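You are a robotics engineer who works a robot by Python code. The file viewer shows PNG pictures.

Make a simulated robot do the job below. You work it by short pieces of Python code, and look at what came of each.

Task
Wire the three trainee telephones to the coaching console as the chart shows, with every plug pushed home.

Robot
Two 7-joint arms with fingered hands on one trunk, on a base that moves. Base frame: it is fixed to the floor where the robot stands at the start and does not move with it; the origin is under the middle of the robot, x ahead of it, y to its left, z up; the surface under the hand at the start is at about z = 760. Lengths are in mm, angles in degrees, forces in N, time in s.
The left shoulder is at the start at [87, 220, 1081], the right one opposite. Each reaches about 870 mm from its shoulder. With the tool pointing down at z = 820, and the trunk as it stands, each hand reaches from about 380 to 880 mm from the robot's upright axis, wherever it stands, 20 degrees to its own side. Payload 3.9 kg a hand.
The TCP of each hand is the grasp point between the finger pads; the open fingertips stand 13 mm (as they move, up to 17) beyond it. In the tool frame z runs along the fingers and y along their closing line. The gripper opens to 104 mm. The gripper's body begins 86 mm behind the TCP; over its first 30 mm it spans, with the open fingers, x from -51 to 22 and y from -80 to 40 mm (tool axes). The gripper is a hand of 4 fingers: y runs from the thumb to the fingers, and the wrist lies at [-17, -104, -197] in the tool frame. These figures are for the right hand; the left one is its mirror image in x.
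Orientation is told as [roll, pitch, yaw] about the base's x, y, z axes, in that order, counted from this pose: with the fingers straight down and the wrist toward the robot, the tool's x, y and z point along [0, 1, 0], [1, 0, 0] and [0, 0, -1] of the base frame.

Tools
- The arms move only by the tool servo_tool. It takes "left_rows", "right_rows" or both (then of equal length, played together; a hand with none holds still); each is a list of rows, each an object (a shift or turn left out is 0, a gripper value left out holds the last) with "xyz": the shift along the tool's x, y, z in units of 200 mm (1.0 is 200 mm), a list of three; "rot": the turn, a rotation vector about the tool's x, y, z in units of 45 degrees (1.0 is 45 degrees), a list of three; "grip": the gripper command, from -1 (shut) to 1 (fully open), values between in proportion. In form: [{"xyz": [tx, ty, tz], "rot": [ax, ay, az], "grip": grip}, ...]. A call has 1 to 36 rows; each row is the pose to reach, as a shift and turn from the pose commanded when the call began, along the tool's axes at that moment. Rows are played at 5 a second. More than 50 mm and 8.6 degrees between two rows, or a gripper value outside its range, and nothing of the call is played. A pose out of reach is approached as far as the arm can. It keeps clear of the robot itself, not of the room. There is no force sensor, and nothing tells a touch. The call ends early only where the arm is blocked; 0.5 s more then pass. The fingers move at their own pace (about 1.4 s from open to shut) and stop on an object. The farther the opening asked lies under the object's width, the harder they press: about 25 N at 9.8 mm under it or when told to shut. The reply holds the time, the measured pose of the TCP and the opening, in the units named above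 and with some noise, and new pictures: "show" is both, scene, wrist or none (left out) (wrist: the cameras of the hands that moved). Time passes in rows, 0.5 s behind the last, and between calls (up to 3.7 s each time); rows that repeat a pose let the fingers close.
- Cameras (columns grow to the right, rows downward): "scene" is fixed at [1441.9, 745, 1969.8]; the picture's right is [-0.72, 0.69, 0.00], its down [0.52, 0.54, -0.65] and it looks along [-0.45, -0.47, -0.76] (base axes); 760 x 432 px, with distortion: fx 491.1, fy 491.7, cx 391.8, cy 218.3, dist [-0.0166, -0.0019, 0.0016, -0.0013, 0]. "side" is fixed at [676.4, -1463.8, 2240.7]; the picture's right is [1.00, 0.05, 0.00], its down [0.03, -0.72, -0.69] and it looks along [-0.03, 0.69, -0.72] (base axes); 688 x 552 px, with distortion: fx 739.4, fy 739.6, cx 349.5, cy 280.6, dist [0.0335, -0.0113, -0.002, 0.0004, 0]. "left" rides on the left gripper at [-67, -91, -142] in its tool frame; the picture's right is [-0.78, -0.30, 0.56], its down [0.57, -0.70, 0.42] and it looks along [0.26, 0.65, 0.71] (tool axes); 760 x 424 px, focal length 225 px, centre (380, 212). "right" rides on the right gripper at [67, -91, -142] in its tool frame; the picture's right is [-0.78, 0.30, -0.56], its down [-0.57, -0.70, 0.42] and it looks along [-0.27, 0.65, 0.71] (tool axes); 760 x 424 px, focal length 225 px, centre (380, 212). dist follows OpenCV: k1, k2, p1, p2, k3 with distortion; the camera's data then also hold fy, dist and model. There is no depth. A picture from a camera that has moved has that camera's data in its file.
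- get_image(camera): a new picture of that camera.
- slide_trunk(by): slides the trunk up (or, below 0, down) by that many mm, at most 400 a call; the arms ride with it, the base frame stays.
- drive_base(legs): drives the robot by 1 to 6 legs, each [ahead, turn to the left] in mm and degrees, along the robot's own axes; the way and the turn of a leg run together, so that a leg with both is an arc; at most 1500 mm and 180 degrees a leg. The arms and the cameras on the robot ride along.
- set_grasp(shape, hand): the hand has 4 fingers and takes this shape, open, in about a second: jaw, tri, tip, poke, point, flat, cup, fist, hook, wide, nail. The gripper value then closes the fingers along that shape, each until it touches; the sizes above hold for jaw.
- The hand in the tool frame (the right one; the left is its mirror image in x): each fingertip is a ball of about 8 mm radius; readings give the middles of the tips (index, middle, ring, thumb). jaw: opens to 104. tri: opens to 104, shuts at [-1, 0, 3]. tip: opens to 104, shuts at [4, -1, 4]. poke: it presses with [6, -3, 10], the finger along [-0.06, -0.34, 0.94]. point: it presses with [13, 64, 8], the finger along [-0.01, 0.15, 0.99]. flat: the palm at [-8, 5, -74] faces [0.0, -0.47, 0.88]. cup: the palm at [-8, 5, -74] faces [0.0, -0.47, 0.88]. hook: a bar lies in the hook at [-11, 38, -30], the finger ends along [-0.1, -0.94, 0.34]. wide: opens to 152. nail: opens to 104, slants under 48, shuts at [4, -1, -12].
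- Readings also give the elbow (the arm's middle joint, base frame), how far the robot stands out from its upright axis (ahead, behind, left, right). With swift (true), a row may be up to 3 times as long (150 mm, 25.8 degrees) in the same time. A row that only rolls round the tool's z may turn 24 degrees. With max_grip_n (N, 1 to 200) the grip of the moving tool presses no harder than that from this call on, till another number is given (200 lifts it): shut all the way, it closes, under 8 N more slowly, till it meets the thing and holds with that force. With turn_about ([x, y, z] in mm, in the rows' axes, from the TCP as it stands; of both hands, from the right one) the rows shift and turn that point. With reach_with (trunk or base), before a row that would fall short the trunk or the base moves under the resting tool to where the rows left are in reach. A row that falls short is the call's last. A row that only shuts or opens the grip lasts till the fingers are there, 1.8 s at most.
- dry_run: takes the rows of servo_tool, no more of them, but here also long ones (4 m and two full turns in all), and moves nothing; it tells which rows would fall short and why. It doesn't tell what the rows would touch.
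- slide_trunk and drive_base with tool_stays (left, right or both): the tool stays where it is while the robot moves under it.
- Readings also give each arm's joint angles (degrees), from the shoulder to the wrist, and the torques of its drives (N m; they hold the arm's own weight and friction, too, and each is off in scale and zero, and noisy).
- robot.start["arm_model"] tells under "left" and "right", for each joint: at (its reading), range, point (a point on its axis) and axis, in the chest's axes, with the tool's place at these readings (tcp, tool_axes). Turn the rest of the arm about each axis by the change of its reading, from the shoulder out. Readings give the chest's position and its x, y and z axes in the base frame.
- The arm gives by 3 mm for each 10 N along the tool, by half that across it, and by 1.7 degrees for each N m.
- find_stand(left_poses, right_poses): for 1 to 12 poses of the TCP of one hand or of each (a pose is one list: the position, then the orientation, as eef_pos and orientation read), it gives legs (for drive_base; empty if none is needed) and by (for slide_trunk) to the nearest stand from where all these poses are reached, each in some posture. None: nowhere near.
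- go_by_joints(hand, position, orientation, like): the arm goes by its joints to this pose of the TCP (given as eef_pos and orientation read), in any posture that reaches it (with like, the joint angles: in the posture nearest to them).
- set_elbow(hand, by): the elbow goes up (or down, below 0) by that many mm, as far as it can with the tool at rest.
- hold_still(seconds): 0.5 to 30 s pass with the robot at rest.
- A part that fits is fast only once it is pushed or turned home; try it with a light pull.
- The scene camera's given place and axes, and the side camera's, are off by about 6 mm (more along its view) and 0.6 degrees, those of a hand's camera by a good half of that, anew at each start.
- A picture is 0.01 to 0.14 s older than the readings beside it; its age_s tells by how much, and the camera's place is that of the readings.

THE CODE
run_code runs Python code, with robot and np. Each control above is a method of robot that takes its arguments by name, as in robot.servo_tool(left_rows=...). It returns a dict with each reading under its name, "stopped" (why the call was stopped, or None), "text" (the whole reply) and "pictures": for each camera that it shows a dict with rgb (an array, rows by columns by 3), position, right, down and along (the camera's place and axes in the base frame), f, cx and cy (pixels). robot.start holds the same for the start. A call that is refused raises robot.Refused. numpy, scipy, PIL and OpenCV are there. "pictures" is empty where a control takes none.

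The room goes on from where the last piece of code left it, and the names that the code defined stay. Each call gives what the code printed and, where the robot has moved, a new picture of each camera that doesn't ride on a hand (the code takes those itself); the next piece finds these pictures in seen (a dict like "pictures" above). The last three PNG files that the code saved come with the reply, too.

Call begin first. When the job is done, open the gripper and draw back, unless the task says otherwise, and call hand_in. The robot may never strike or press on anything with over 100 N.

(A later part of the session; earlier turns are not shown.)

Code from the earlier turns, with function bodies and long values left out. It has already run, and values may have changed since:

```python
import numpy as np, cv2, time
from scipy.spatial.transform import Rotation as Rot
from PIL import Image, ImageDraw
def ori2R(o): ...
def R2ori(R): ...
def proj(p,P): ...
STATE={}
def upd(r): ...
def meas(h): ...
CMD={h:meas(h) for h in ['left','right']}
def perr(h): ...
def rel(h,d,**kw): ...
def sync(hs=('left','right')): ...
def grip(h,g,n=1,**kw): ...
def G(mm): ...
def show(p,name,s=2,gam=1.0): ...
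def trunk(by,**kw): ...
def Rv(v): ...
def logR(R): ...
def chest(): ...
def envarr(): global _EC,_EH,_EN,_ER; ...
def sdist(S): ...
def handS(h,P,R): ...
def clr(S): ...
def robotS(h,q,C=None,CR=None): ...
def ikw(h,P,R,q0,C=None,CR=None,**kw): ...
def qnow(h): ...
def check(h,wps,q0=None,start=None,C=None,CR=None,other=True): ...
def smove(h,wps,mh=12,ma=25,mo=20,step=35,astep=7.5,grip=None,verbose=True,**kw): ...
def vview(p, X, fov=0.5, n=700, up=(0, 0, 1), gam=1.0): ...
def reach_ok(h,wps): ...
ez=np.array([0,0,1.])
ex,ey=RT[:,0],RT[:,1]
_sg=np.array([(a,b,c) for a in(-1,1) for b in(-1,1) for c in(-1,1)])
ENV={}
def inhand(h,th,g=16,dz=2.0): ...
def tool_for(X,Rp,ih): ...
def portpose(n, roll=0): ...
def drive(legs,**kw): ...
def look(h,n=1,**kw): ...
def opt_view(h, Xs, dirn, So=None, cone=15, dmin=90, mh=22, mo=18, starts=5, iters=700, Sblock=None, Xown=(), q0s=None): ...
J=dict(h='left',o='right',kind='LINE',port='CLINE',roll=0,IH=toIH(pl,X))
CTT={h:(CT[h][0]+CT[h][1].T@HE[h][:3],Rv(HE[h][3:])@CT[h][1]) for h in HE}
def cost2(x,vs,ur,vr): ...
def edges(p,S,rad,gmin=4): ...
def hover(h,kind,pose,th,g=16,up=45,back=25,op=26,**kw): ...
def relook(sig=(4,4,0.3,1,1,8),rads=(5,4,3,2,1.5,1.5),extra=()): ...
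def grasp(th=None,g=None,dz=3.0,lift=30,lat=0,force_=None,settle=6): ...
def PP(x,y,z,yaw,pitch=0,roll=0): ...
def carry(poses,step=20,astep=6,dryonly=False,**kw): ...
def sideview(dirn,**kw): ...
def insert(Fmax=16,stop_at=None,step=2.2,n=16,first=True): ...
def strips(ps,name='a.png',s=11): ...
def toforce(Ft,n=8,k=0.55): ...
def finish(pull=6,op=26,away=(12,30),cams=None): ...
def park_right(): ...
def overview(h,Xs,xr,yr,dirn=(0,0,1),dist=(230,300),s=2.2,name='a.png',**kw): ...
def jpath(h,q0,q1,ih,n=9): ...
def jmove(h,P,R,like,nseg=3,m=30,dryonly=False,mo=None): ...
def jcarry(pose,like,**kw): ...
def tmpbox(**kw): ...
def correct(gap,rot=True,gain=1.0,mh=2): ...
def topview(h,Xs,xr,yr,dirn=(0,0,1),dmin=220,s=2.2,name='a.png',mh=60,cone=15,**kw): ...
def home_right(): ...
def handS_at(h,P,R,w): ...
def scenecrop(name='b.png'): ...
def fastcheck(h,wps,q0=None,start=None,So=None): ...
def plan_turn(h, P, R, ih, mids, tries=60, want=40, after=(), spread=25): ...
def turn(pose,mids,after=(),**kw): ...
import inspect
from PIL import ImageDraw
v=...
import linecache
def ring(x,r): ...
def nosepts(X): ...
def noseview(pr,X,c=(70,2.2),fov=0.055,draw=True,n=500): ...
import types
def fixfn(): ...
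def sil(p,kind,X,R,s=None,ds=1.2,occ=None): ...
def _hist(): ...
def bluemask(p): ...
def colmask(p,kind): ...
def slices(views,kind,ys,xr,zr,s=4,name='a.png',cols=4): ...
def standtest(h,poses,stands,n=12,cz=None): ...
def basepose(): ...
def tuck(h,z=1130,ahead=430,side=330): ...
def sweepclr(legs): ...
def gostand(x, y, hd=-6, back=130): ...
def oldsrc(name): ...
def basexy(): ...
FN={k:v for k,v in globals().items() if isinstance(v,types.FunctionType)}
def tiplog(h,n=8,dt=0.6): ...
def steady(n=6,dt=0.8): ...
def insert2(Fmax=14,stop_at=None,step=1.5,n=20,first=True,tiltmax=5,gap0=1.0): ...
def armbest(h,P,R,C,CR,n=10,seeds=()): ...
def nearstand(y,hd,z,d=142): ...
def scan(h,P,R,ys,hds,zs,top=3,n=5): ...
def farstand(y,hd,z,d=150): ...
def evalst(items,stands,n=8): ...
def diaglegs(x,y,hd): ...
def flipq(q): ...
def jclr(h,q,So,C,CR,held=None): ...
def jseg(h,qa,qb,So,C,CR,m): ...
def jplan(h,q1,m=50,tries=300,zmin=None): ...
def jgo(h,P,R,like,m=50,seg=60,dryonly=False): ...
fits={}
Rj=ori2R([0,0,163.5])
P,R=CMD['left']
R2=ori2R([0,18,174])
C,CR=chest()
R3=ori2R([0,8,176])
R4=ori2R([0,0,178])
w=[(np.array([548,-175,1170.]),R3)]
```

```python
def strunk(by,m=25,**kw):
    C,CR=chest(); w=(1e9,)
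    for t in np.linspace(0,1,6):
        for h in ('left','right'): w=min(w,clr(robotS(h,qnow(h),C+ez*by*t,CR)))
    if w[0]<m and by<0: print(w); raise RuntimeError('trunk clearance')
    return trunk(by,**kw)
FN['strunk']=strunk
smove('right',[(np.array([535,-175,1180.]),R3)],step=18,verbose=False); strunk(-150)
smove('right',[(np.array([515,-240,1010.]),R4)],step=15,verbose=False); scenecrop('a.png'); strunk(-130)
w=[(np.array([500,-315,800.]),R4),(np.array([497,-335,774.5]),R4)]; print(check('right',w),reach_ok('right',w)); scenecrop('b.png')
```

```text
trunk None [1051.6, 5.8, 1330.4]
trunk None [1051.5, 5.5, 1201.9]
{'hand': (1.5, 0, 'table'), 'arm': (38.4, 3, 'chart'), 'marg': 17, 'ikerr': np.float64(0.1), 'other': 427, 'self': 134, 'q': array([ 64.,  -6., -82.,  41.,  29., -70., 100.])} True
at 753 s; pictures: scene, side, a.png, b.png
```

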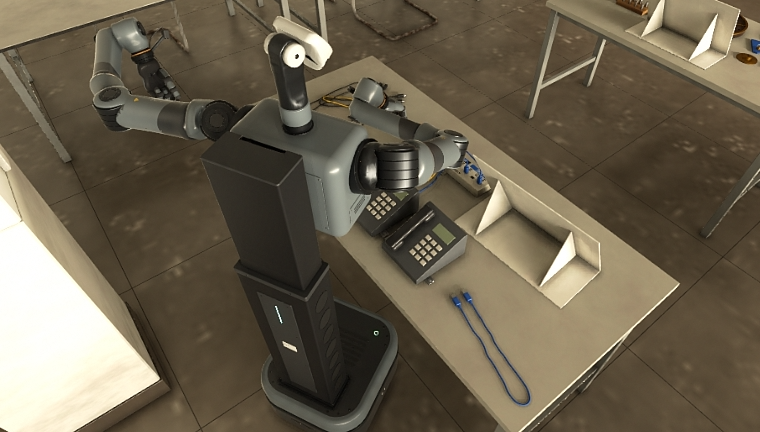

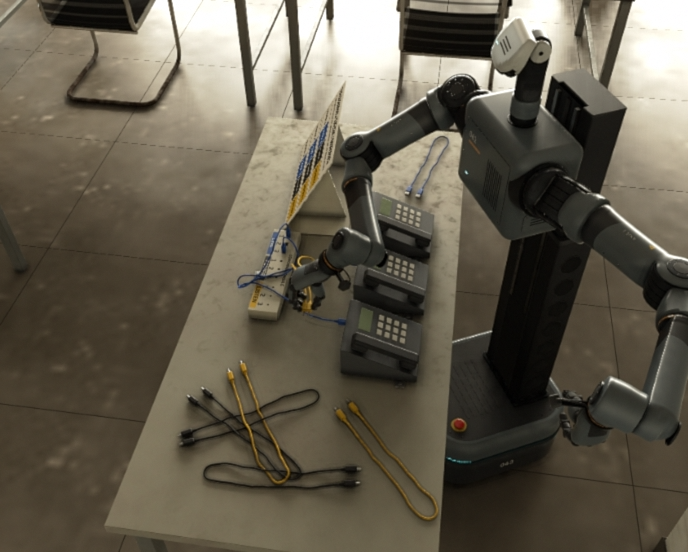

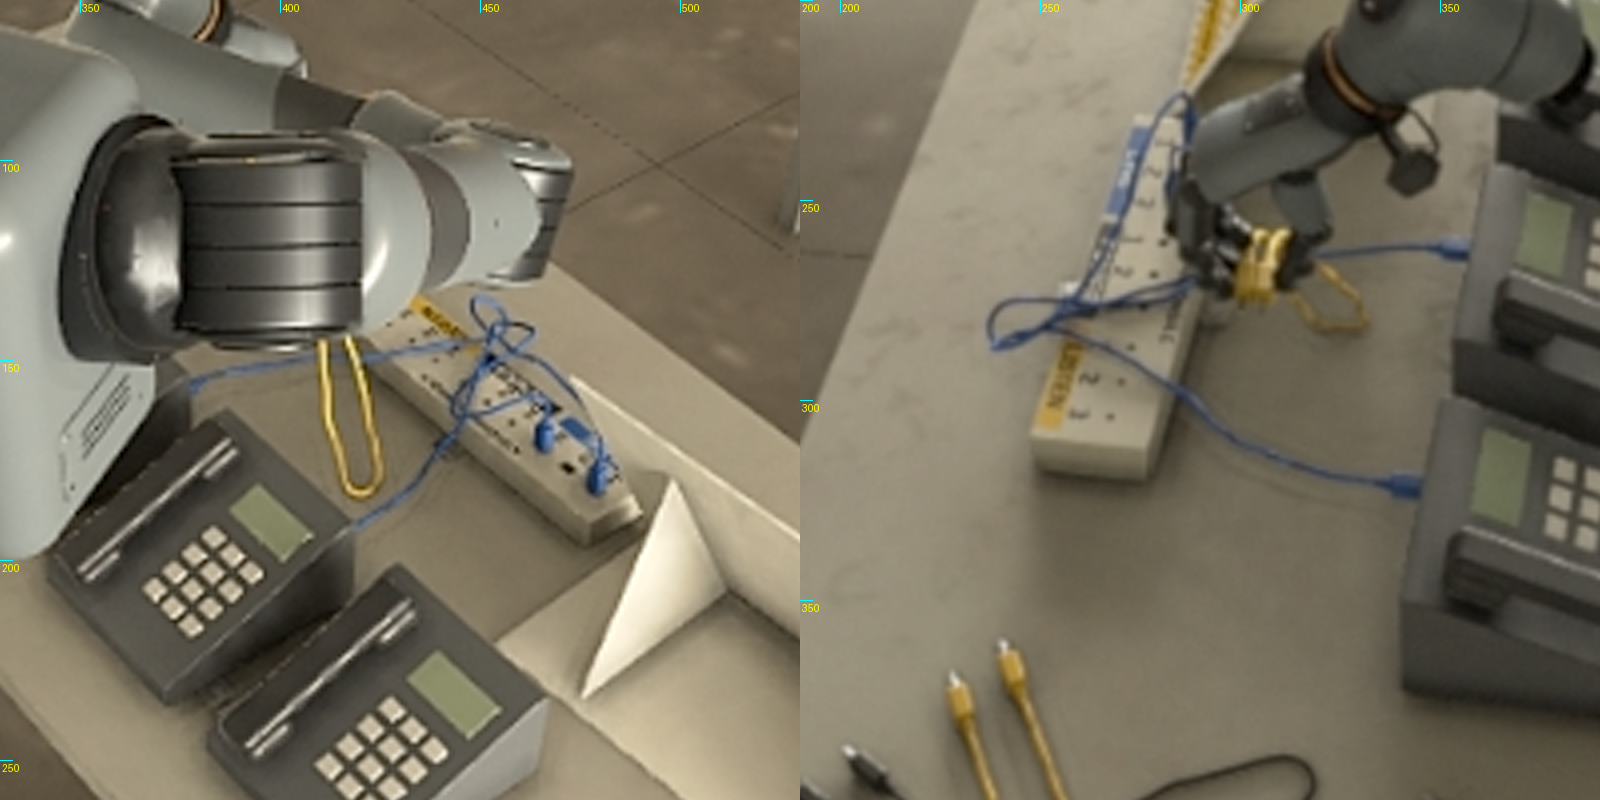

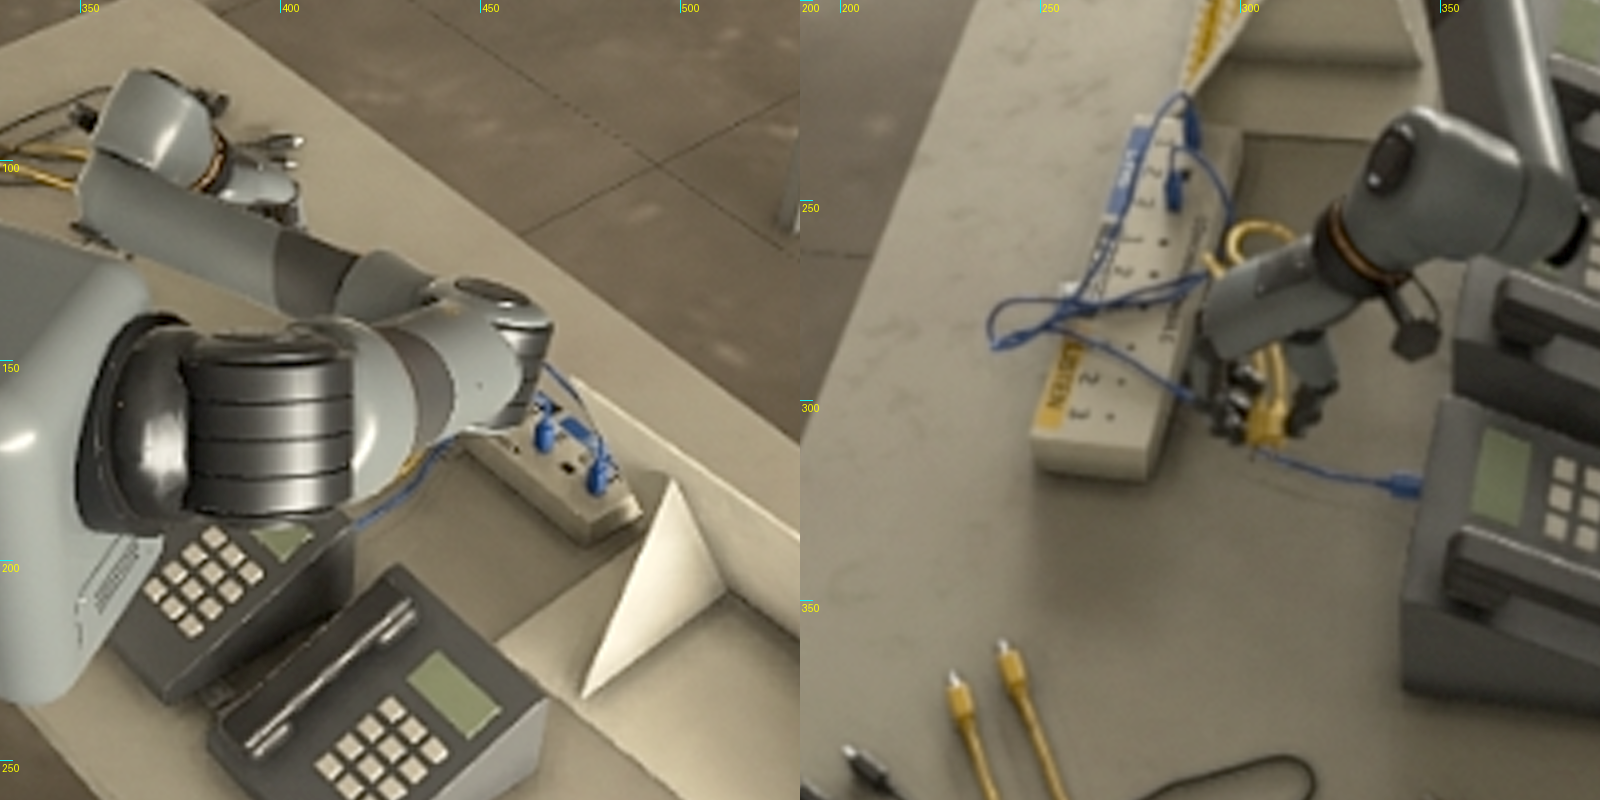

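```python
w=[(np.array([503,-310,860.]),R4),(np.array([498,-340,800.]),R4),(np.array([497,-340,775]),R4)]
smove('right',w,mh=1,step=10,verbose=False); print(perr('right')[0]); scenecrop('a.png')
grip('right',G(40),2); grip('right',G(75),2); rel('right',[0,0,30],step=8,verbose=False); p=look('right'); show(p,'c.png',1.5,gam=0.7)
smove('right',[(np.array([510,-300,920.]),R4)],step=15,verbose=False); scenecrop('b.png')
```

```text
[0.3 0.  0.1]
loc 249 right no features
at 767 s; pictures: scene, side, a.png, c.png, b.png
```

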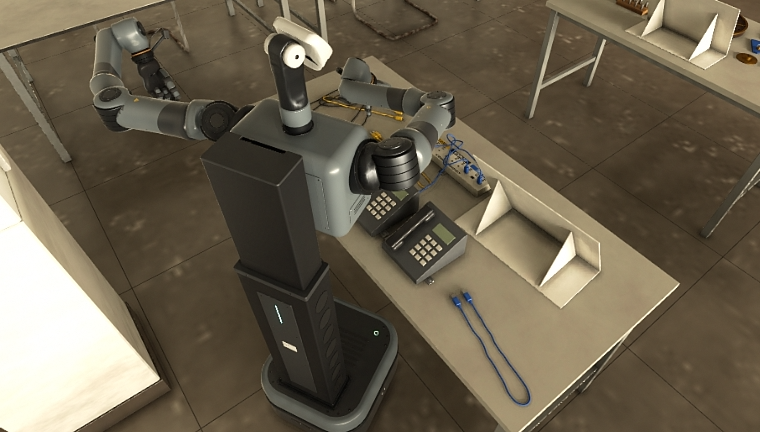

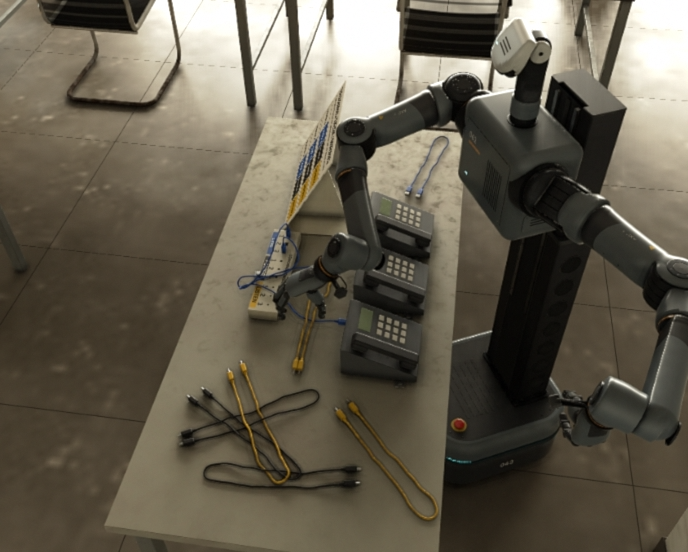

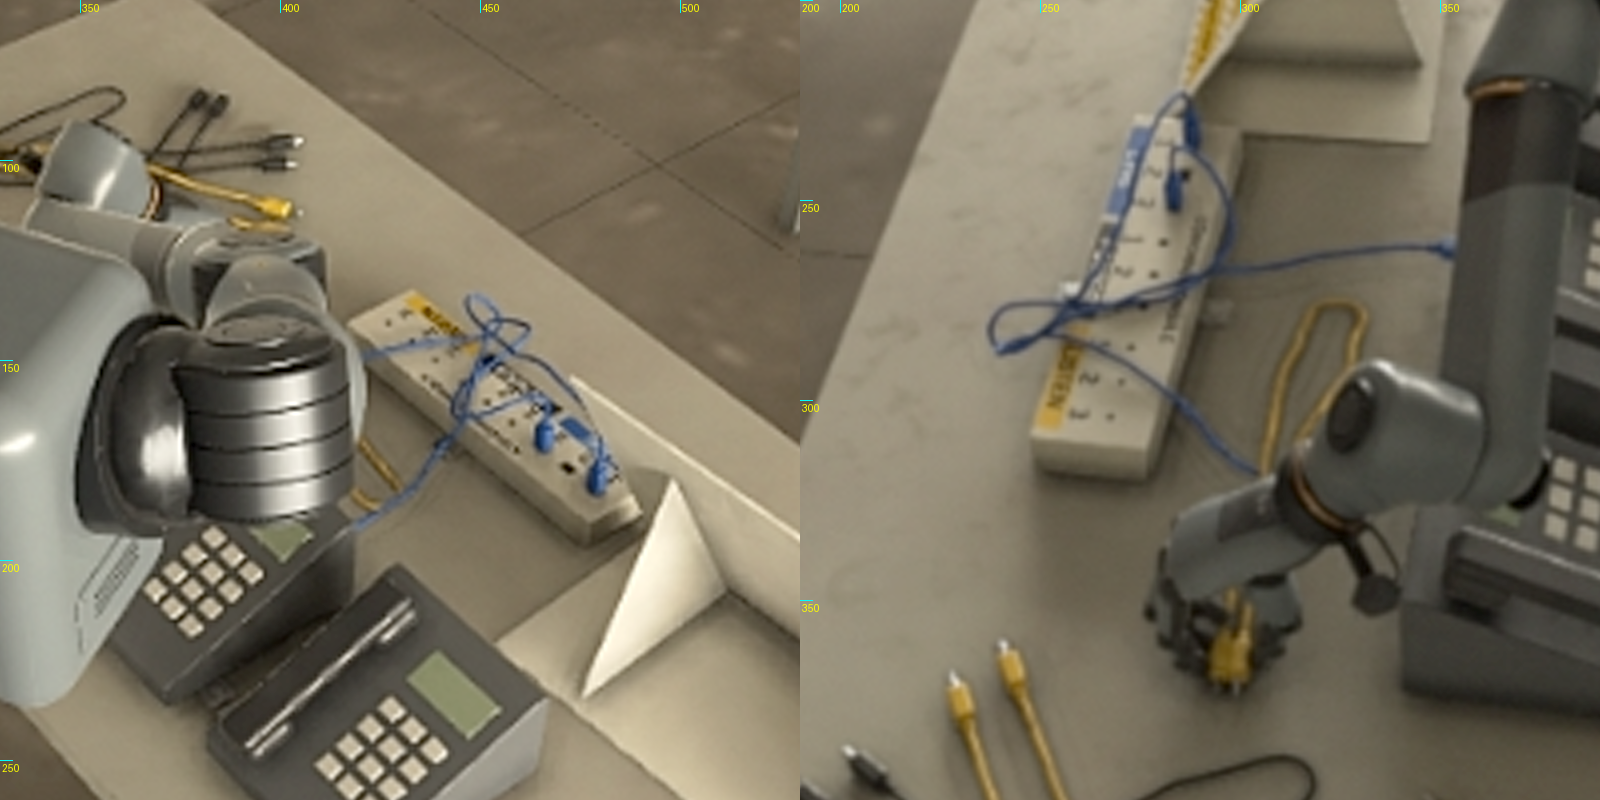

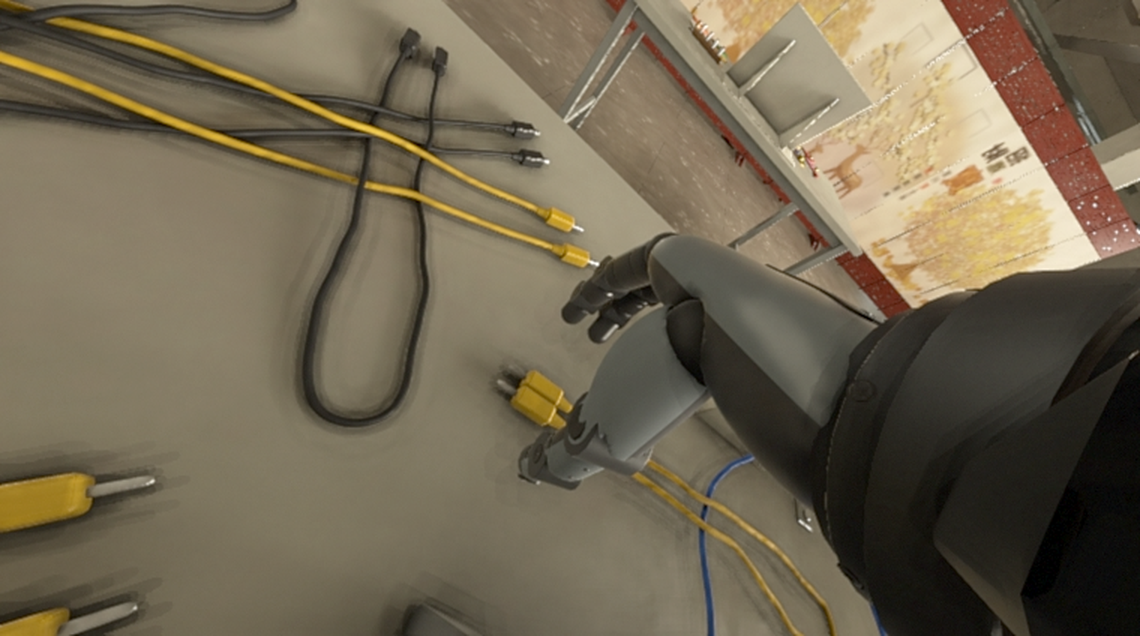

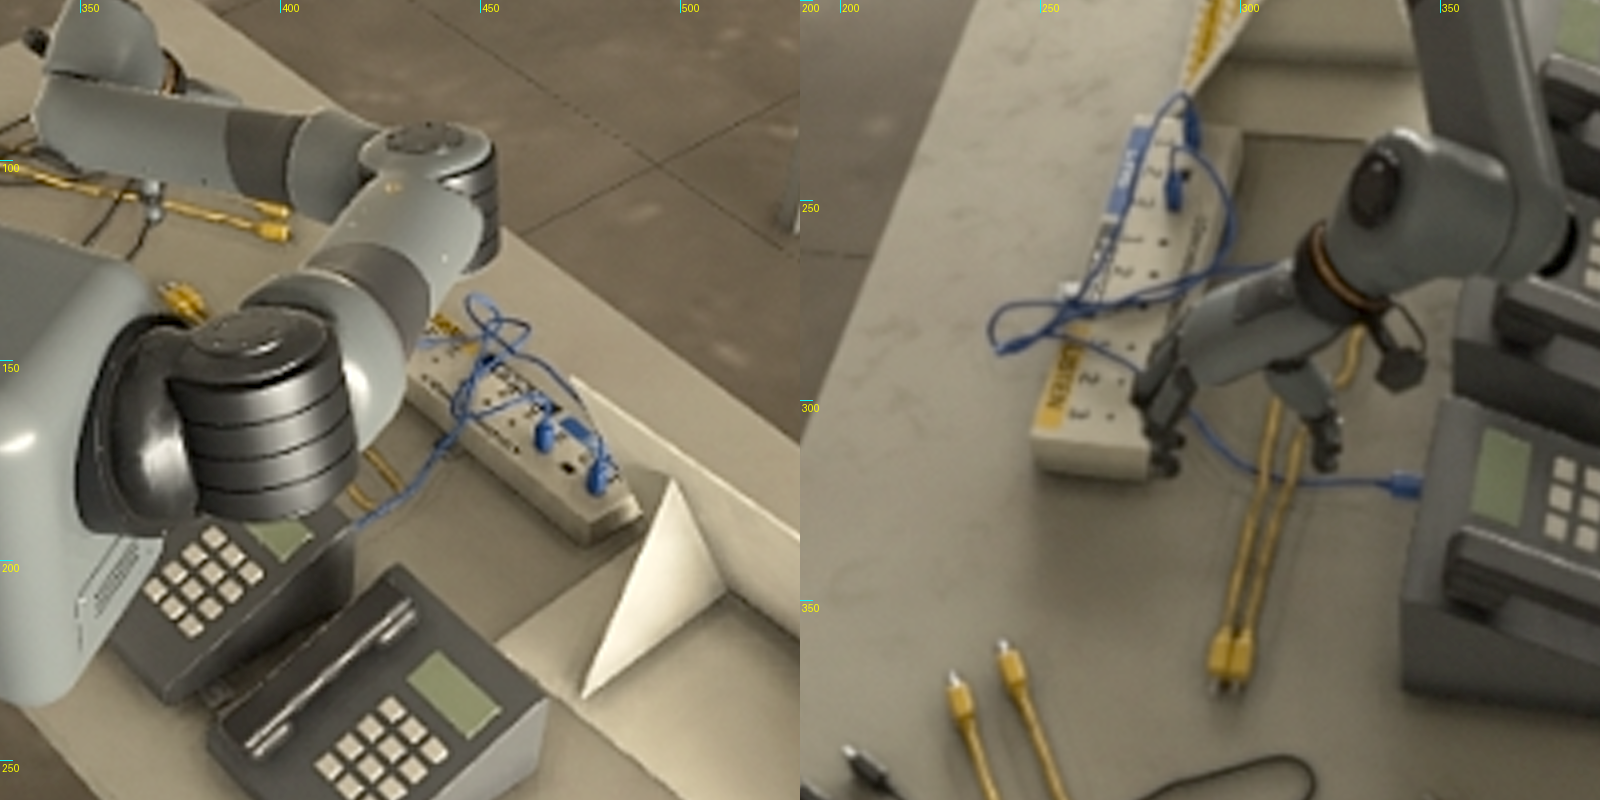

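```python
strunk(130); upd(robot.set_grasp(shape='tip',hand='right')); grip('right',G(24),1)
smove('right',[(np.array([650,-170,1060.]),ori2R([0,10,195]))],verbose=False); print(qnow('right'),sweepclr([[0,-28]]))
drive([[0.,-28.]]); print(CMD['right'][0],R2ori(CMD['right'][1]))
pose=fits['B3a']; P,R=tool_for(*pose,inhand('right',5,16,3))
w=[(np.array([720,200,1020.]),Rot.from_rotvec(logR(R@CMD['right'][1].T)*0.6).as_matrix()@CMD['right'][1]),(P+[0,20,130],R)]; print(check('right',w),reach_ok('right',w))
```

```text
trunk None [1051.4, 4.8, 1329.6]
[ 70.4  44.1 -81.9 129.9  46.9 -91.7 108.1] ((90.4, 21, 'chart'), (1052, 7, -186))
drive None [1053.2, 6.8, 173.8] [1050.3, 6.1, 1333.7]
[ 615.    39.4 1062. ] [ -0.2   9.9 167.1]
{'hand': (72.9, 4, 'chart'), 'arm': (222.6, 9, 'phA'), 'marg': 2, 'ikerr': np.float64(3.5), 'other': 359, 'self': -122, 'q': array([-44., -14.,   3., 135.,  -2., -54.,   7.])} False
at 776 s; pictures: scene, side
```

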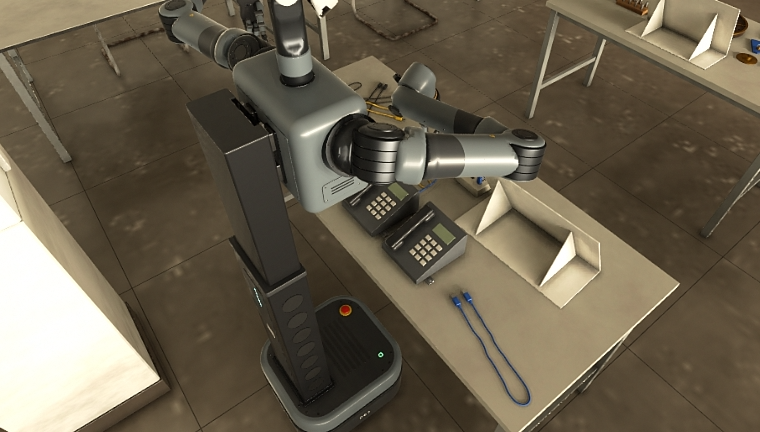

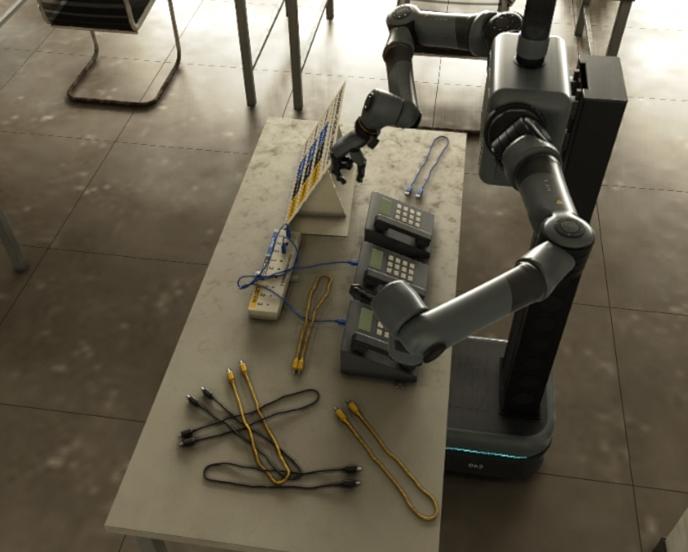

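```python
Xp,Rp=portpose('ALINE',0)
def clrlist(S,k=3):
    D=sdist(S); j=np.argsort(D.min(0))[:k]; return [(round(float(D[:,a].min()),1),int(D[:,a].argmin()),_EN[a]) for a in j]
FN['clrlist']=clrlist
for th in (-5,0,5,10):
    for g in (16,19):
        P,R=tool_for(Xp,Rp,inhand('right',th,g,3)); print(th,g,'home',clrlist(handS('right',P,R),2),'gap5',clrlist(handS('right',P-ex*18,R),2))
print([ (k,ENV[k][0].round().tolist(),ENV[k][1].round().tolist()) for k in ENV if k.startswith('gus84')])
jgo('right',*[(a+[0,10,120]) if i==0 else a for i,a in enumerate(tool_for(*pose,inhand('right',3,17,3)))],[-33,67,-36,120,-24,-45,107],dryonly=True)
```

```text
-5 16 home [(-6.2, 13, 'phA'), (29.1, 21, 'gus84_3')] gap5 [(8.1, 13, 'phA'), (15.0, 22, 'gus84_3')]
-5 19 home [(-4.4, 13, 'phA'), (26.5, 21, 'gus84_3')] gap5 [(10.9, 13, 'phA'), (12.5, 22, 'gus84_3')]
0 16 home [(-2.4, 13, 'phA'), (25.2, 21, 'gus84_3')] gap5 [(10.5, 22, 'gus84_3'), (13.2, 13, 'phA')]
0 19 home [(-0.1, 13, 'phA'), (22.6, 21, 'gus84_3')] gap5 [(8.0, 22, 'gus84_3'), (11.0, 22, 'gus84_4')]
5 16 home [(1.7, 12, 'phA'), (21.8, 21, 'gus84_3')] gap5 [(6.3, 22, 'gus84_3'), (10.3, 28, 'gus84_6')]
5 19 home [(4.4, 13, 'phA'), (19.2, 21, 'gus84_3')] gap5 [(3.6, 22, 'gus84_3'), (7.4, 28, 'gus84_6')]
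10 16 home [(5.6, 12, 'phA'), (14.5, 35, 'chart')] gap5 [(-1.6, 35, 'chart'), (1.9, 28, 'gus84_6')]
10 19 home [(8.6, 12, 'phA'), (11.8, 35, 'chart')] gap5 [(-4.2, 35, 'chart'), (-1.0, 28, 'gus84_6')]
[('gus84_0', [503.0, 236.0, 770.0], [90.0, 3.0, 8.0]), ('gus84_1', [504.0, 236.0, 787.0], [83.0, 3.0, 8.0]), ('gus84_2', [506.0, 236.0, 804.0], [75.0, 3.0, 8.0]), ('gus84_3', [508.0, 236.0, 821.0], [67.0, 3.0, 8.0]), ('gus84_4', [509.0, 236.0, 838.0], [60.0, 3.0, 8.0]), ('gus84_5', [511.0, 236.0, 855.0], [52.0, 3.0, 8.0]), ('gus84_6', [513.0, 236.0, 872.0], [44.0, 3.0, 8.0]), ('gus84_7', [514.0, 236.0, 889.0], [37.0, 3.0, 8.0]), ('gus84_8', [516.0, 236.0, 906.0], [29.0, 3.0, 8.0]), ('gus84_9', [518.0, 236.0, 923.0], [21.0, 3.0, 8.0]), ('gus84_10', [519.0, 235.0, 940.0], [14.0, 3.0, 8.0]), ('gus84_11', [521.0, 235.0, 957.0], [6.0, 3.0, 8.0])]
jgo [[70, 44, -82, 130, 47, -92, 108], [-5, 68, -10, 123, -45, -105, 74], [-43, 75, -27, 131, -23, -51, 111]] 66
at 776 s; pictures: none, as the robot has not moved
```

```python
P,R=tool_for(*pose,inhand('right',6,17,3))
jgo('right',P+[0,10,120],R,[-33,67,-36,120,-24,-45,107])
hover('right','LINE',pose,6,g=17,up=40,back=15,op=26)
C,CR=chest(); Xp,Rp=portpose('ALINE',0); ih=inhand('right',6,17,3)
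way=[(pose[0]+ez*35,pose[1]),PP(735,335,805,-60),PP(670,300,800,-6.07),(Xp-ex*18+ey*45,Rp),(Xp-ex*18,Rp)]
for cz in (C[2],1260):
    C2=C.copy(); C2[2]=cz; P0,R0=tool_for(*way[0],ih); q0,_=ikw('right',P0,R0,qnow('right'),C2,CR); print(cz,check('right',[tool_for(*a,ih) for a in way[1:]],q0=q0,start=(P0,R0),C=C2,CR=CR))
```

```text
jgo [[70, 44, -82, 130, 47, -92, 108], [-26, 78, -23, 134, -73, -54, 71], [-45, 76, -25, 130, -23, -47, 114]] 50
   now [-44.8  74.1 -24.6 130.1 -22.5 -46.9 112.2]
loc 250 right no features
fit LINE [(250, 75, 101)] dx [ 0.93 -0.11 -0.06 -0.84  0.03  0.91] sd [0.21 0.14 0.29 0.94 0.97 0.52] {}
plug [776.85 351.12 766.54] [  -2.34   -0.03 -108.78] q [-36.6  62.6 -33.3 114.4 -30.8 -40.9 112.9]
1333.3 {'hand': (-1.4, 21, 'gus84_3'), 'arm': (30.9, 9, 'chart'), 'marg': 31, 'ikerr': np.float64(0.3), 'other': 544, 'self': 128, 'q': array([ 41.,  58., -88.,  77., -44.,  30.,  91.])}
1260 {'hand': (-1.4, 21, 'gus84_3'), 'arm': (29.1, 9, 'chart'), 'marg': 16, 'ikerr': np.float64(0.3), 'other': 549, 'self': 128, 'q': array([  59.,   68., -106.,   93.,  -31.,   25.,   90.])}
at 785 s; pictures: scene, side, a.png
```

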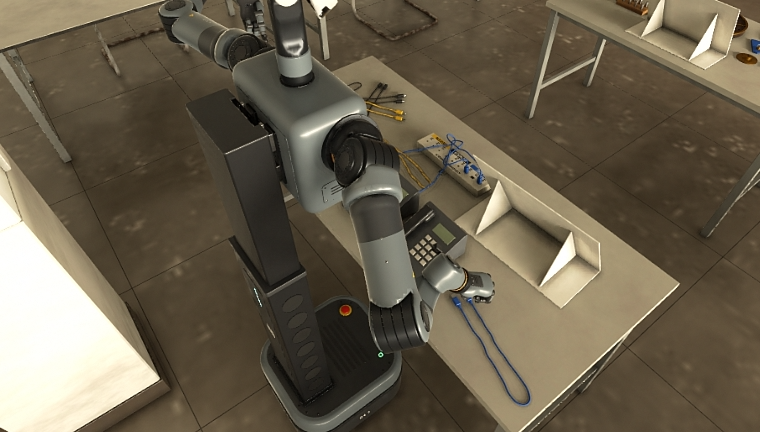

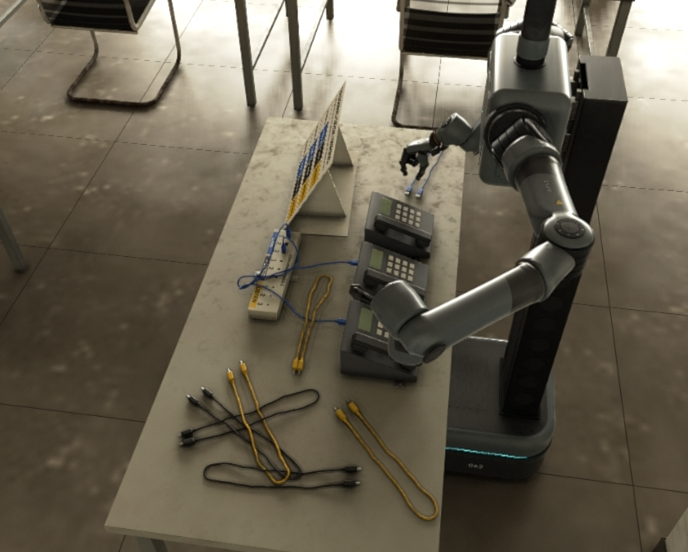

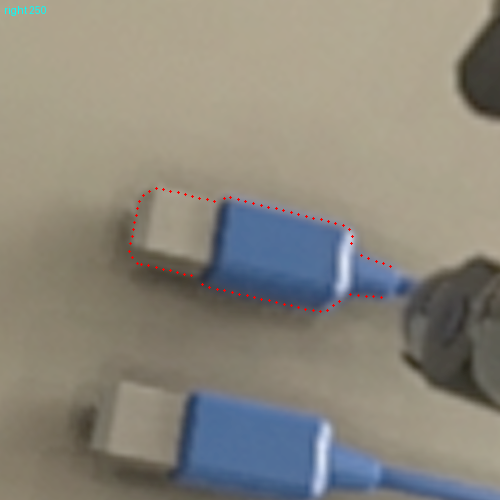

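```python
grip('right',G(21),2)
grasp(th=6,g=17,dz=2.8,lift=30,force_=16,settle=4); steady(4)
Xp,Rp=portpose('ALINE',0); J.update(port='ALINE',roll=0)
for up,pit,gap in ((0,0,5),(15,6,4),(20,8,4),(25,10,4)):
    Rq=Rp@Rv([0,pit,0]); out=[]
    for dy in (60,45,30,15,0):
        Xq=Xp-ex*gap+ey*dy+ez*up-Rq[:,0]*13; out.append(clrlist(handS('right',*tool_for(Xq,Rq,J['IH'])),1)[0])
    print(up,pit,gap,out)
print('home',clrlist(handS('right',*tool_for(Xp,Rp,J['IH']))))
```

```text
!! STOP None [-0.12 -1.74 -0.53] [  0.91   9.01 143.96]
t: 786.6
left_eef_pos: [757.7, -560.1, 1178.2]
left_orientation: [9.3, 61.0, -101.6]
left_finger_gap: 29.1
left_shape: tip
left_fingertips: [[-9.0, 22.0, 4.1], [11.0, -2.0, -45.5], [29.7, -7.1, -53.7], [-0.3, -24.0, 3.5]]
left_joint angles: [-49.6, 81.4, 49.4, 66.4, -80.6, 114.9, -143.0]
left_joint torques: [1.28, 11.34, 7.05, -0.56, 1.0, 0.3, -0.09]
left_elbow: [1010.4, -494.9, 1343.1]
right_eef_pos: [784.1, 369.5, 782.7]
right_orientation: [6.3, -0.1, 145.0]
right_finger_gap: 19.9
right_shape: tip
right_fingertips: [[8.1, 17.3, 4.3], [-11.0, -4.2, -44.9], [-30.0, -7.2, -55.0], [-0.1, -20.5, 4.0]]
right_joint angles: [-31.3, 58.4, -38.0, 109.2, -30.7, -40.9, 111.3]
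right_joint torques: [-0.
Traceback (most recent call last):
  File "code167", line 3, in <module>
    grasp(th=6,g=17,dz=2.8,lift=30,force_=16,settle=4); steady(4)
    ~~~~~^^^^^^^^^^^^^^^^^^^^^^^^^^^^^^^^^^^^^^^^^^^^^
  File "code63", line 6, in grasp
    smove(h,[(P+ez*25,R),(P+ez*11,R)],mh=1,mo=10,step=12,verbose=False)
    ~~~~~^^^^^^^^^^^^^^^^^^^^^^^^^^^^^^^^^^^^^^^^^^^^^^^^^^^^^^^^^^^^^^
  File "code14", line 18, in smove
    r=play(h,rows_to(h,wps,step,astep),grip,verbose,**kw)
  File "code6", line 33, in play
    print('!! STOP',r['stopped'],e,a); print(r['text'][:700]); CMD[h]=meas(h); raise RuntimeError('stopped')
                                                                               ^^^^^^^^^^^^^^^^^^^^^^^^^^^^^
RuntimeError: stopped
at 787 s; pictures: scene, side
```

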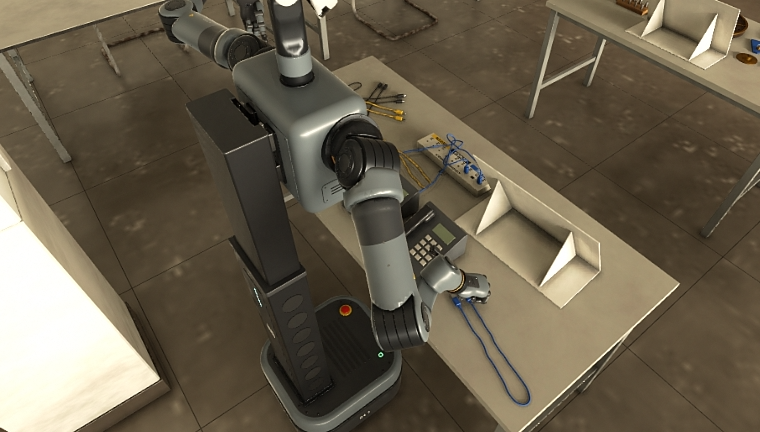

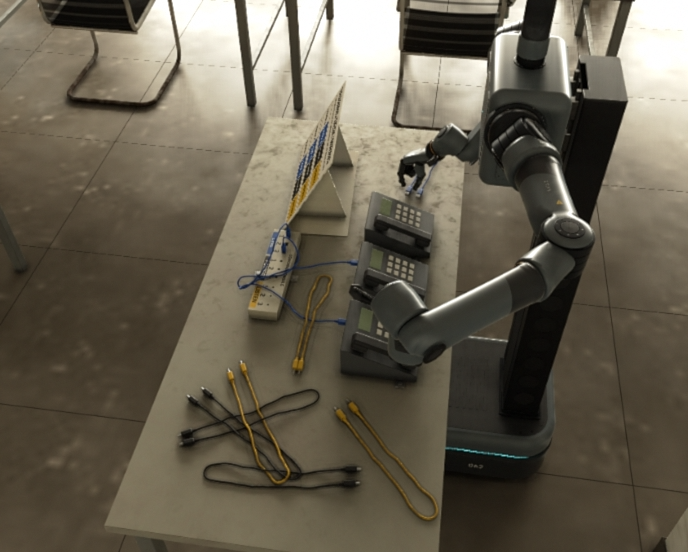

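```python
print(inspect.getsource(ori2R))
import dis
def _gl(code):
    s={i.argval for i in dis.get_instructions(code) if i.opname=='LOAD_GLOBAL'}
    for c in code.co_consts:
        if isinstance(c,types.CodeType): s|=_gl(c)
    return s
used={}
for k,f in FN.items():
    if f.__globals__ is globals():
        for n in _gl(f.__code__):
            if n in globals() and not callable(globals()[n]) and not isinstance(globals()[n],types.ModuleType): used.setdefault(n,[]).append(k)
print({k:v[:3] for k,v in used.items()})
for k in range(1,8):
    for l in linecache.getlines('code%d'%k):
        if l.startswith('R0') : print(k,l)
```

```text
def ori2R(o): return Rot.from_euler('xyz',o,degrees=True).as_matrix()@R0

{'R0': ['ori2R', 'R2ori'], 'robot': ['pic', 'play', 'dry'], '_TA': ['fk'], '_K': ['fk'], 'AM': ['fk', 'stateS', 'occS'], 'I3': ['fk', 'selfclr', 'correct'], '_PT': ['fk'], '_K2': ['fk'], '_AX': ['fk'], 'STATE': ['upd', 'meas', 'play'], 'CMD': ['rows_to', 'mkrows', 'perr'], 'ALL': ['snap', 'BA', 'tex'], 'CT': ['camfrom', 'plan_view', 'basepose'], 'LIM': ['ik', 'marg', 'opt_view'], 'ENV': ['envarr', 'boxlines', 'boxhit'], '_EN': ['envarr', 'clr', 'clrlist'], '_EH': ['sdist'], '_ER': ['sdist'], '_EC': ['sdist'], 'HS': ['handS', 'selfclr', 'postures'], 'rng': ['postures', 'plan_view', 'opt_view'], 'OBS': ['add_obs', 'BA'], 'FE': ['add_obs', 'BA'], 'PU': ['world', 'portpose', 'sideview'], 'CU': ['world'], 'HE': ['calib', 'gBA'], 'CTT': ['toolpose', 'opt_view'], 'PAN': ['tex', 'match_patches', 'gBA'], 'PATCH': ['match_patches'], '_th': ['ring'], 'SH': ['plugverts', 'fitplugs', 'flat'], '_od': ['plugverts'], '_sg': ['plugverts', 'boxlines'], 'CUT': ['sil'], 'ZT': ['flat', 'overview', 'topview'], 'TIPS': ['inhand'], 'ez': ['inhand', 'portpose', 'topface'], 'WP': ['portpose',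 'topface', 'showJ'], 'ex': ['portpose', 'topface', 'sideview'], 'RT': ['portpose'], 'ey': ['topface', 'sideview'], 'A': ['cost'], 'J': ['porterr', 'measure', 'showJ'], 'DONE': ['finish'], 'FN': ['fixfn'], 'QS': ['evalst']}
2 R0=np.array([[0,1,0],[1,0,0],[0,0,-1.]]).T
at 787 s; pictures: none, as the robot has not moved
```

```python
R0=np.array([[0,1,0],[1,0,0],[0,0,-1.]]).T
CONST={k:globals()[k] for k in 'R0 _TA _K AM I3 _PT _K2 _AX STATE CMD ALL CT LIM ENV HS rng PU CU HE CTT PAN PATCH _th SH _od _sg CUT ZT TIPS ez WP ex RT ey J DONE QS'.split()}
def guard():
    for k,v in CONST.items():
        if globals()[k] is not v: globals()[k]=v; print('!! restored constant',k)
    for k,v in FN.items():
        if not callable(globals().get(k)): globals()[k]=v; print('!! restored',k)
_upd0=upd
def upd(r):
    guard(); return _upd0(r)
FN={k:v for k,v in globals().items() if isinstance(v,types.FunctionType)}
upd(robot.hold_still(seconds=0.5)); sync(); print(R2ori(CMD['right'][1]),R2ori(CMD['left'][1]))
grasp(th=6,g=17,dz=2.8,lift=30,force_=16,settle=4); steady(4)
def _t():
    Xp,Rp=portpose('ALINE',0); J.update(port='ALINE',roll=0)
    for up,pit,gap in ((0,0,5),(15,6,4),(20,8,4),(25,10,4)):
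        Rq=Rp@Rv([0,pit,0]); out=[]
        for dy in (60,45,30,15,0):
            Xq=Xp-ex*gap+ey*dy+ez*up-Rq[:,0]*13; out.append(clrlist(handS('right',*tool_for(Xq,Rq,J['IH'])),1)[0])
        print(up,pit,gap,out)
    print('home',clrlist(handS('right',*tool_for(Xp,Rp,J['IH']))))
_t()
```

```text
[  6.3   0.  145. ] [   9.3   61.  -101.6]
down: off [1.31 0.57 0.65] perr [-0.01  0.13  0.82] F [-0.8 -0.1 -2.6]
closed 8.4 [  8.4  10.5   4.7  -2.7 -12.9   2.1]
fit LINE [(252, 53, 68)] dx [-0.53 -0.26 -0.53 -3.43  0.94  4.11] sd [0.36 0.42 0.8  2.4  2.05 1.04] {}
held 8.3 [  8.4  10.5   4.7  -1.3 -12.    2.9] tips in plug [array([-15.2, -11.8,   2.4]), array([-16.7,  12.7,   4.5])] [  -3.44    0.98 -104.78]
[[0.0, 0.0, -0.0, 0.1], [-0.0, 0.0, -0.0, 0.0], [-0.0, -0.0, -0.0, 0.1], [0.0, -0.0, -0.0, 0.1]]
0 0 5 [(14.9, 35, 'chart'), (13.5, 26, 'gus84_5'), (2.3, 25, 'gus84_4'), (-1.5, 21, 'gus84_3'), (5.2, 22, 'gus84_3')]
15 6 4 [(26.2, 1, 'phA'), (23.1, 21, 'gus84_4'), (13.6, 21, 'gus84_4'), (10.9, 21, 'gus84_4'), (14.9, 21, 'gus84_4')]
20 8 4 [(25.8, 1, 'phA'), (24.8, 0, 'phA'), (18.5, 21, 'gus84_4'), (16.2, 21, 'gus84_5'), (15.0, 11, 'phA')]
25 10 4 [(25.3, 1, 'phA'), (24.6, 0, 'phA'), (21.0, 21, 'gus84_5'), (16.7, 10, 'phA'), (15.9, 11, 'phA')]
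home [(0.3, 12, 'phA'), (19.4, 21, 'gus84_3'), (21.3, 25, 'gus84_4')]
at 802 s; pictures: scene, side, a.png
```

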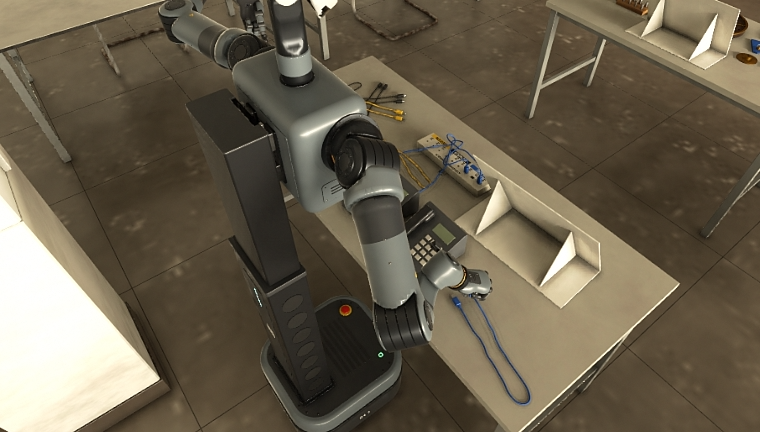

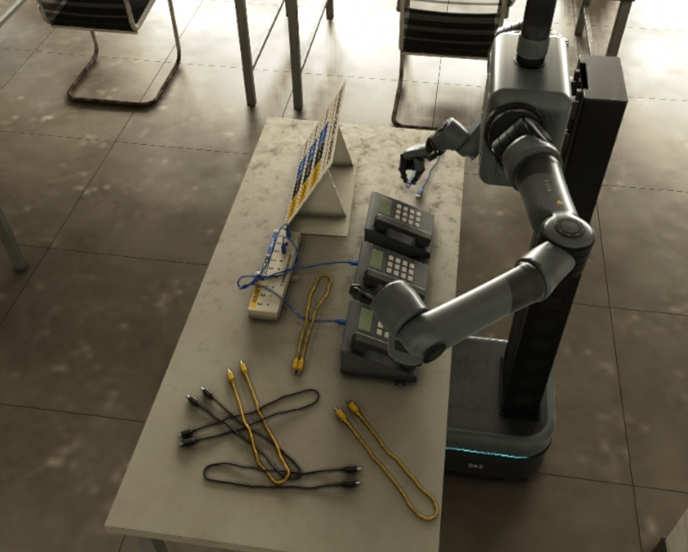

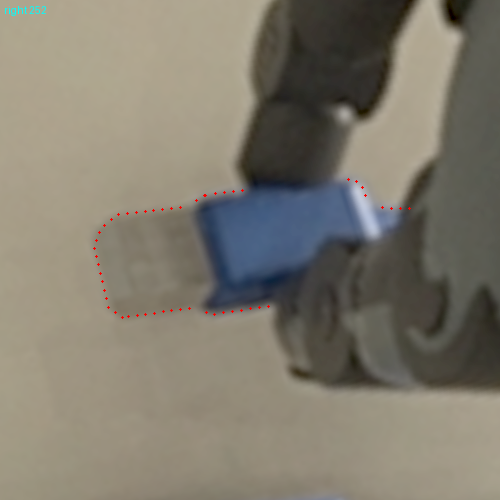

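```python
Xp,Rp=portpose('ALINE',0); Rq=Rp@Rv([0,8,0])
def apose(dy,up=20,pit=8,gap=5):
    Xp,Rp=portpose('ALINE',0); Rq=Rp@Rv([0,pit,0]); return Xp-ex*gap+ey*dy+ez*up-Rq[:,0]*13,Rq
way=[PP(735,335,812,-60,4),PP(672,310,820,-6,8),apose(60)]
carry(way,dryonly=True); carry(way+[apose(0),apose(0,0,0),(Xp,Rp)],dryonly=True)
carry(way,step=14,astep=6,mh=12,ma=20,verbose=False); print(qnow('right'),clr(robotS('right',qnow('right'))[39:]))
So=robotS('right',ikw('right',*tool_for(*apose(0,0,0),J['IH']),qnow('right'))[0])
for dirn in ([-0.4,-0.9,0.15],[-0.5,-0.55,0.65]):
    res=opt_view('left',[Xp-ex*3,Xp-ex*18],dirn,Xown=[Xp-ey*40+ez*25,Xp+ez*35,Xp-ex*50],So=np.r_[So,robotS('right',qnow('right'))],Sblock=So,q0s=[[30,60,-50,100,100,-60,-60],[20,50,-40,90,-100,60,130],[50,40,-70,90,0,-60,0]],starts=7)
    for c,pen,P,R,L,ang,q in res[:4]: print('  cand %.2f pen %.1f L %.0f ang %.0f'%(c,pen,L,ang),(P+R@CTT['left'][0]).round(),P.round(),q.round())
    if dirn[2]<0.3: resA=res
    else: resB=res
```

```text
{'hand': (22.2, 4, 'phA'), 'arm': (69.3, 9, 'chart'), 'marg': 31, 'ikerr': np.float64(0.0), 'other': 546, 'self': 130, 'q': array([  51.,   71., -106.,   93.,  -16.,   14.,   66.])} True
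{'hand': (0.3, 12, 'phA'), 'arm': (31.0, 9, 'chart'), 'marg': 30, 'ikerr': np.float64(0.0), 'other': 539, 'self': 130, 'q': array([  59.,   60., -116.,   89.,  -13.,   13.,   76.])} True
[  49.7   71.1 -104.5   92.   -18.2   14.9   68. ] (70.8, 9, 'chart')
  cand 5.08 pen 0.0 L 274 ang 6 [565. -35. 853.] [528. 101. 965.] [ 32.  16. -63.  37.  -1.  87. -12.]
  cand 5.13 pen 0.0 L 295 ang 10 [548. -40. 894.] [450. 111. 914.] [ 32.  -7.  24.  28. -95.  76.  32.]
  cand 5.32 pen 0.0 L 330 ang 14 [552. -70. 922.] [441.  73. 924.] [ 15.  22. -46.  72. -93.  -5. -14.]
  cand 5.36 pen 0.0 L 300 ang 12 [579. -58. 884.] [470.  86. 873.] [  31.   17.  -31.   44.  142.  -57. -118.]
  cand 5.10 pen 0.0 L 246 ang 12 [576.  69. 978.] [544.  83. 801.] [  14.    7.  -18.   69. -150.   53. -157.]
  cand 5.39 pen 0.0 L 214 ang 14 [590.  83. 951.] [562. 180. 802.] [  26.   -6.   -7.   31. -110.   48.  137.]
  cand 5.62 pen 0.0 L 254 ang 9 [559.  66. 979.] [552.  79. 798.] [ 57.  10. -79.  45.  95. -58. -17.]
  cand 5.69 pen 0.0 L 301 ang 34 [662. -21. 979.] [523.  95. 985.] [ 36.  27. -91.  86. -53. -66. -46.]
at 806 s; pictures: scene, side
```

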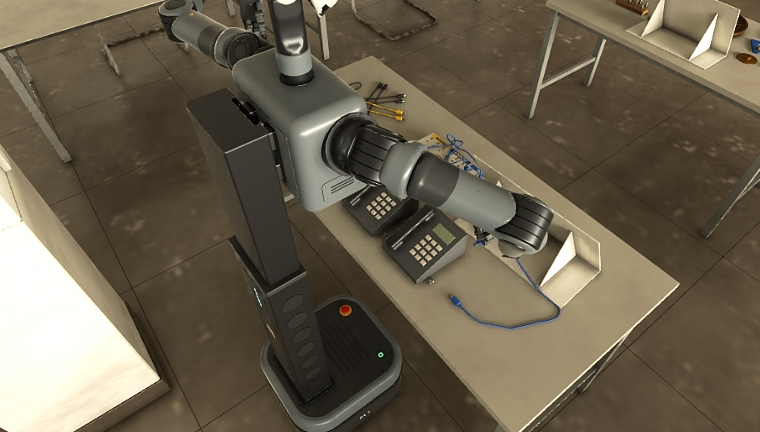

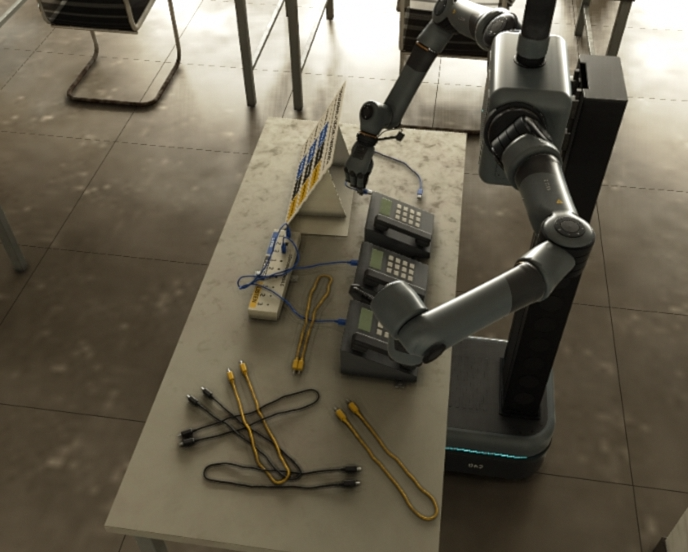

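```python
vA=resA[0][2],resA[0][3],resA[0][6]; vB=resB[0][2],resB[0][3],resB[0][6]
print(clrlist(robotS('left',vA[2])),clrlist(robotS('left',vB[2])))
jgo('left',vA[0],vA[1],vA[2],m=40)
p=look('left')
def drawboxes(v,names,col=(255,0,0)):
    im=Image.fromarray(v['rgb']); d=ImageDraw.Draw(im)
    for n in names:
        c,hf,R=ENV[n]; V=[c+R@(hf*s) for s in _sg]
        for i in range(8):
            for j in range(i+1,8):
                if np.abs(_sg[i]-_sg[j]).sum()==2 and min((V[i]-v['position'])@v['along'],(V[j]-v['position'])@v['along'])>10: d.line([tuple(proj(v,V[i])),tuple(proj(v,V[j]))],fill=col)
    return im
def drawsph(im,v,S,col=(0,255,0)):
    d=ImageDraw.Draw(im)
    for s in S:
        z=(s[:3]-v['position'])@v['along']
        if z>30: u=proj(v,s[:3]); r=s[3]*v['f']/z; d.ellipse([u[0]-r,u[1]-r,u[0]+r,u[1]+r],outline=col)
    return im
FN.update(drawboxes=drawboxes,drawsph=drawsph,apose=apose)
v=vview(p,[620,235,850],0.45,1000,gam=0.6)
drawsph(drawboxes(v,['phA','hsA','chart']+['gus84_%d'%i for i in range(12)]),v,handS('right',*meas('right'))).save('a.png')
```

```text
[(31.5, 0, 'chart'), (39.2, 47, 'hsB'), (41.0, 37, 'bBLINE')] [(28.0, 0, 'table'), (37.7, 4, 'console'), (47.8, 20, 'bLINE3')]
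jgo [[-49, 81, 49, 66, -81, 115, -143], [20, 30, -23, 63, -54, 89, -56], [32, 16, -63, 37, -1, 87, -12]] 29
Traceback (most recent call last):
  File "code171", line 4, in <module>
    jgo('left',vA[0],vA[1],vA[2],m=40)
    ~~~^^^^^^^^^^^^^^^^^^^^^^^^^^^^^^^
  File "code155", line 37, in jgo
    r=upd(robot.go_by_joints(hand=h,position=list(map(float,Pt)),orientation=list(map(float,R2ori(Rt))),like=list(map(float,q)))); CMD[h]=(Pt,Rt)
          ~~~~~~~~~~~~~~~~~~^^^^^^^^^^^^^^^^^^^^^^^^^^^^^^^^^^^^^^^^^^^^^^^^^^^^^^^^^^^^^^^^^^^^^^^^^^^^^^^^^^^^^^^^^^^^^^^^^^^^
Refused: it found no way there; nothing moved
at 811 s; pictures: scene, side
```

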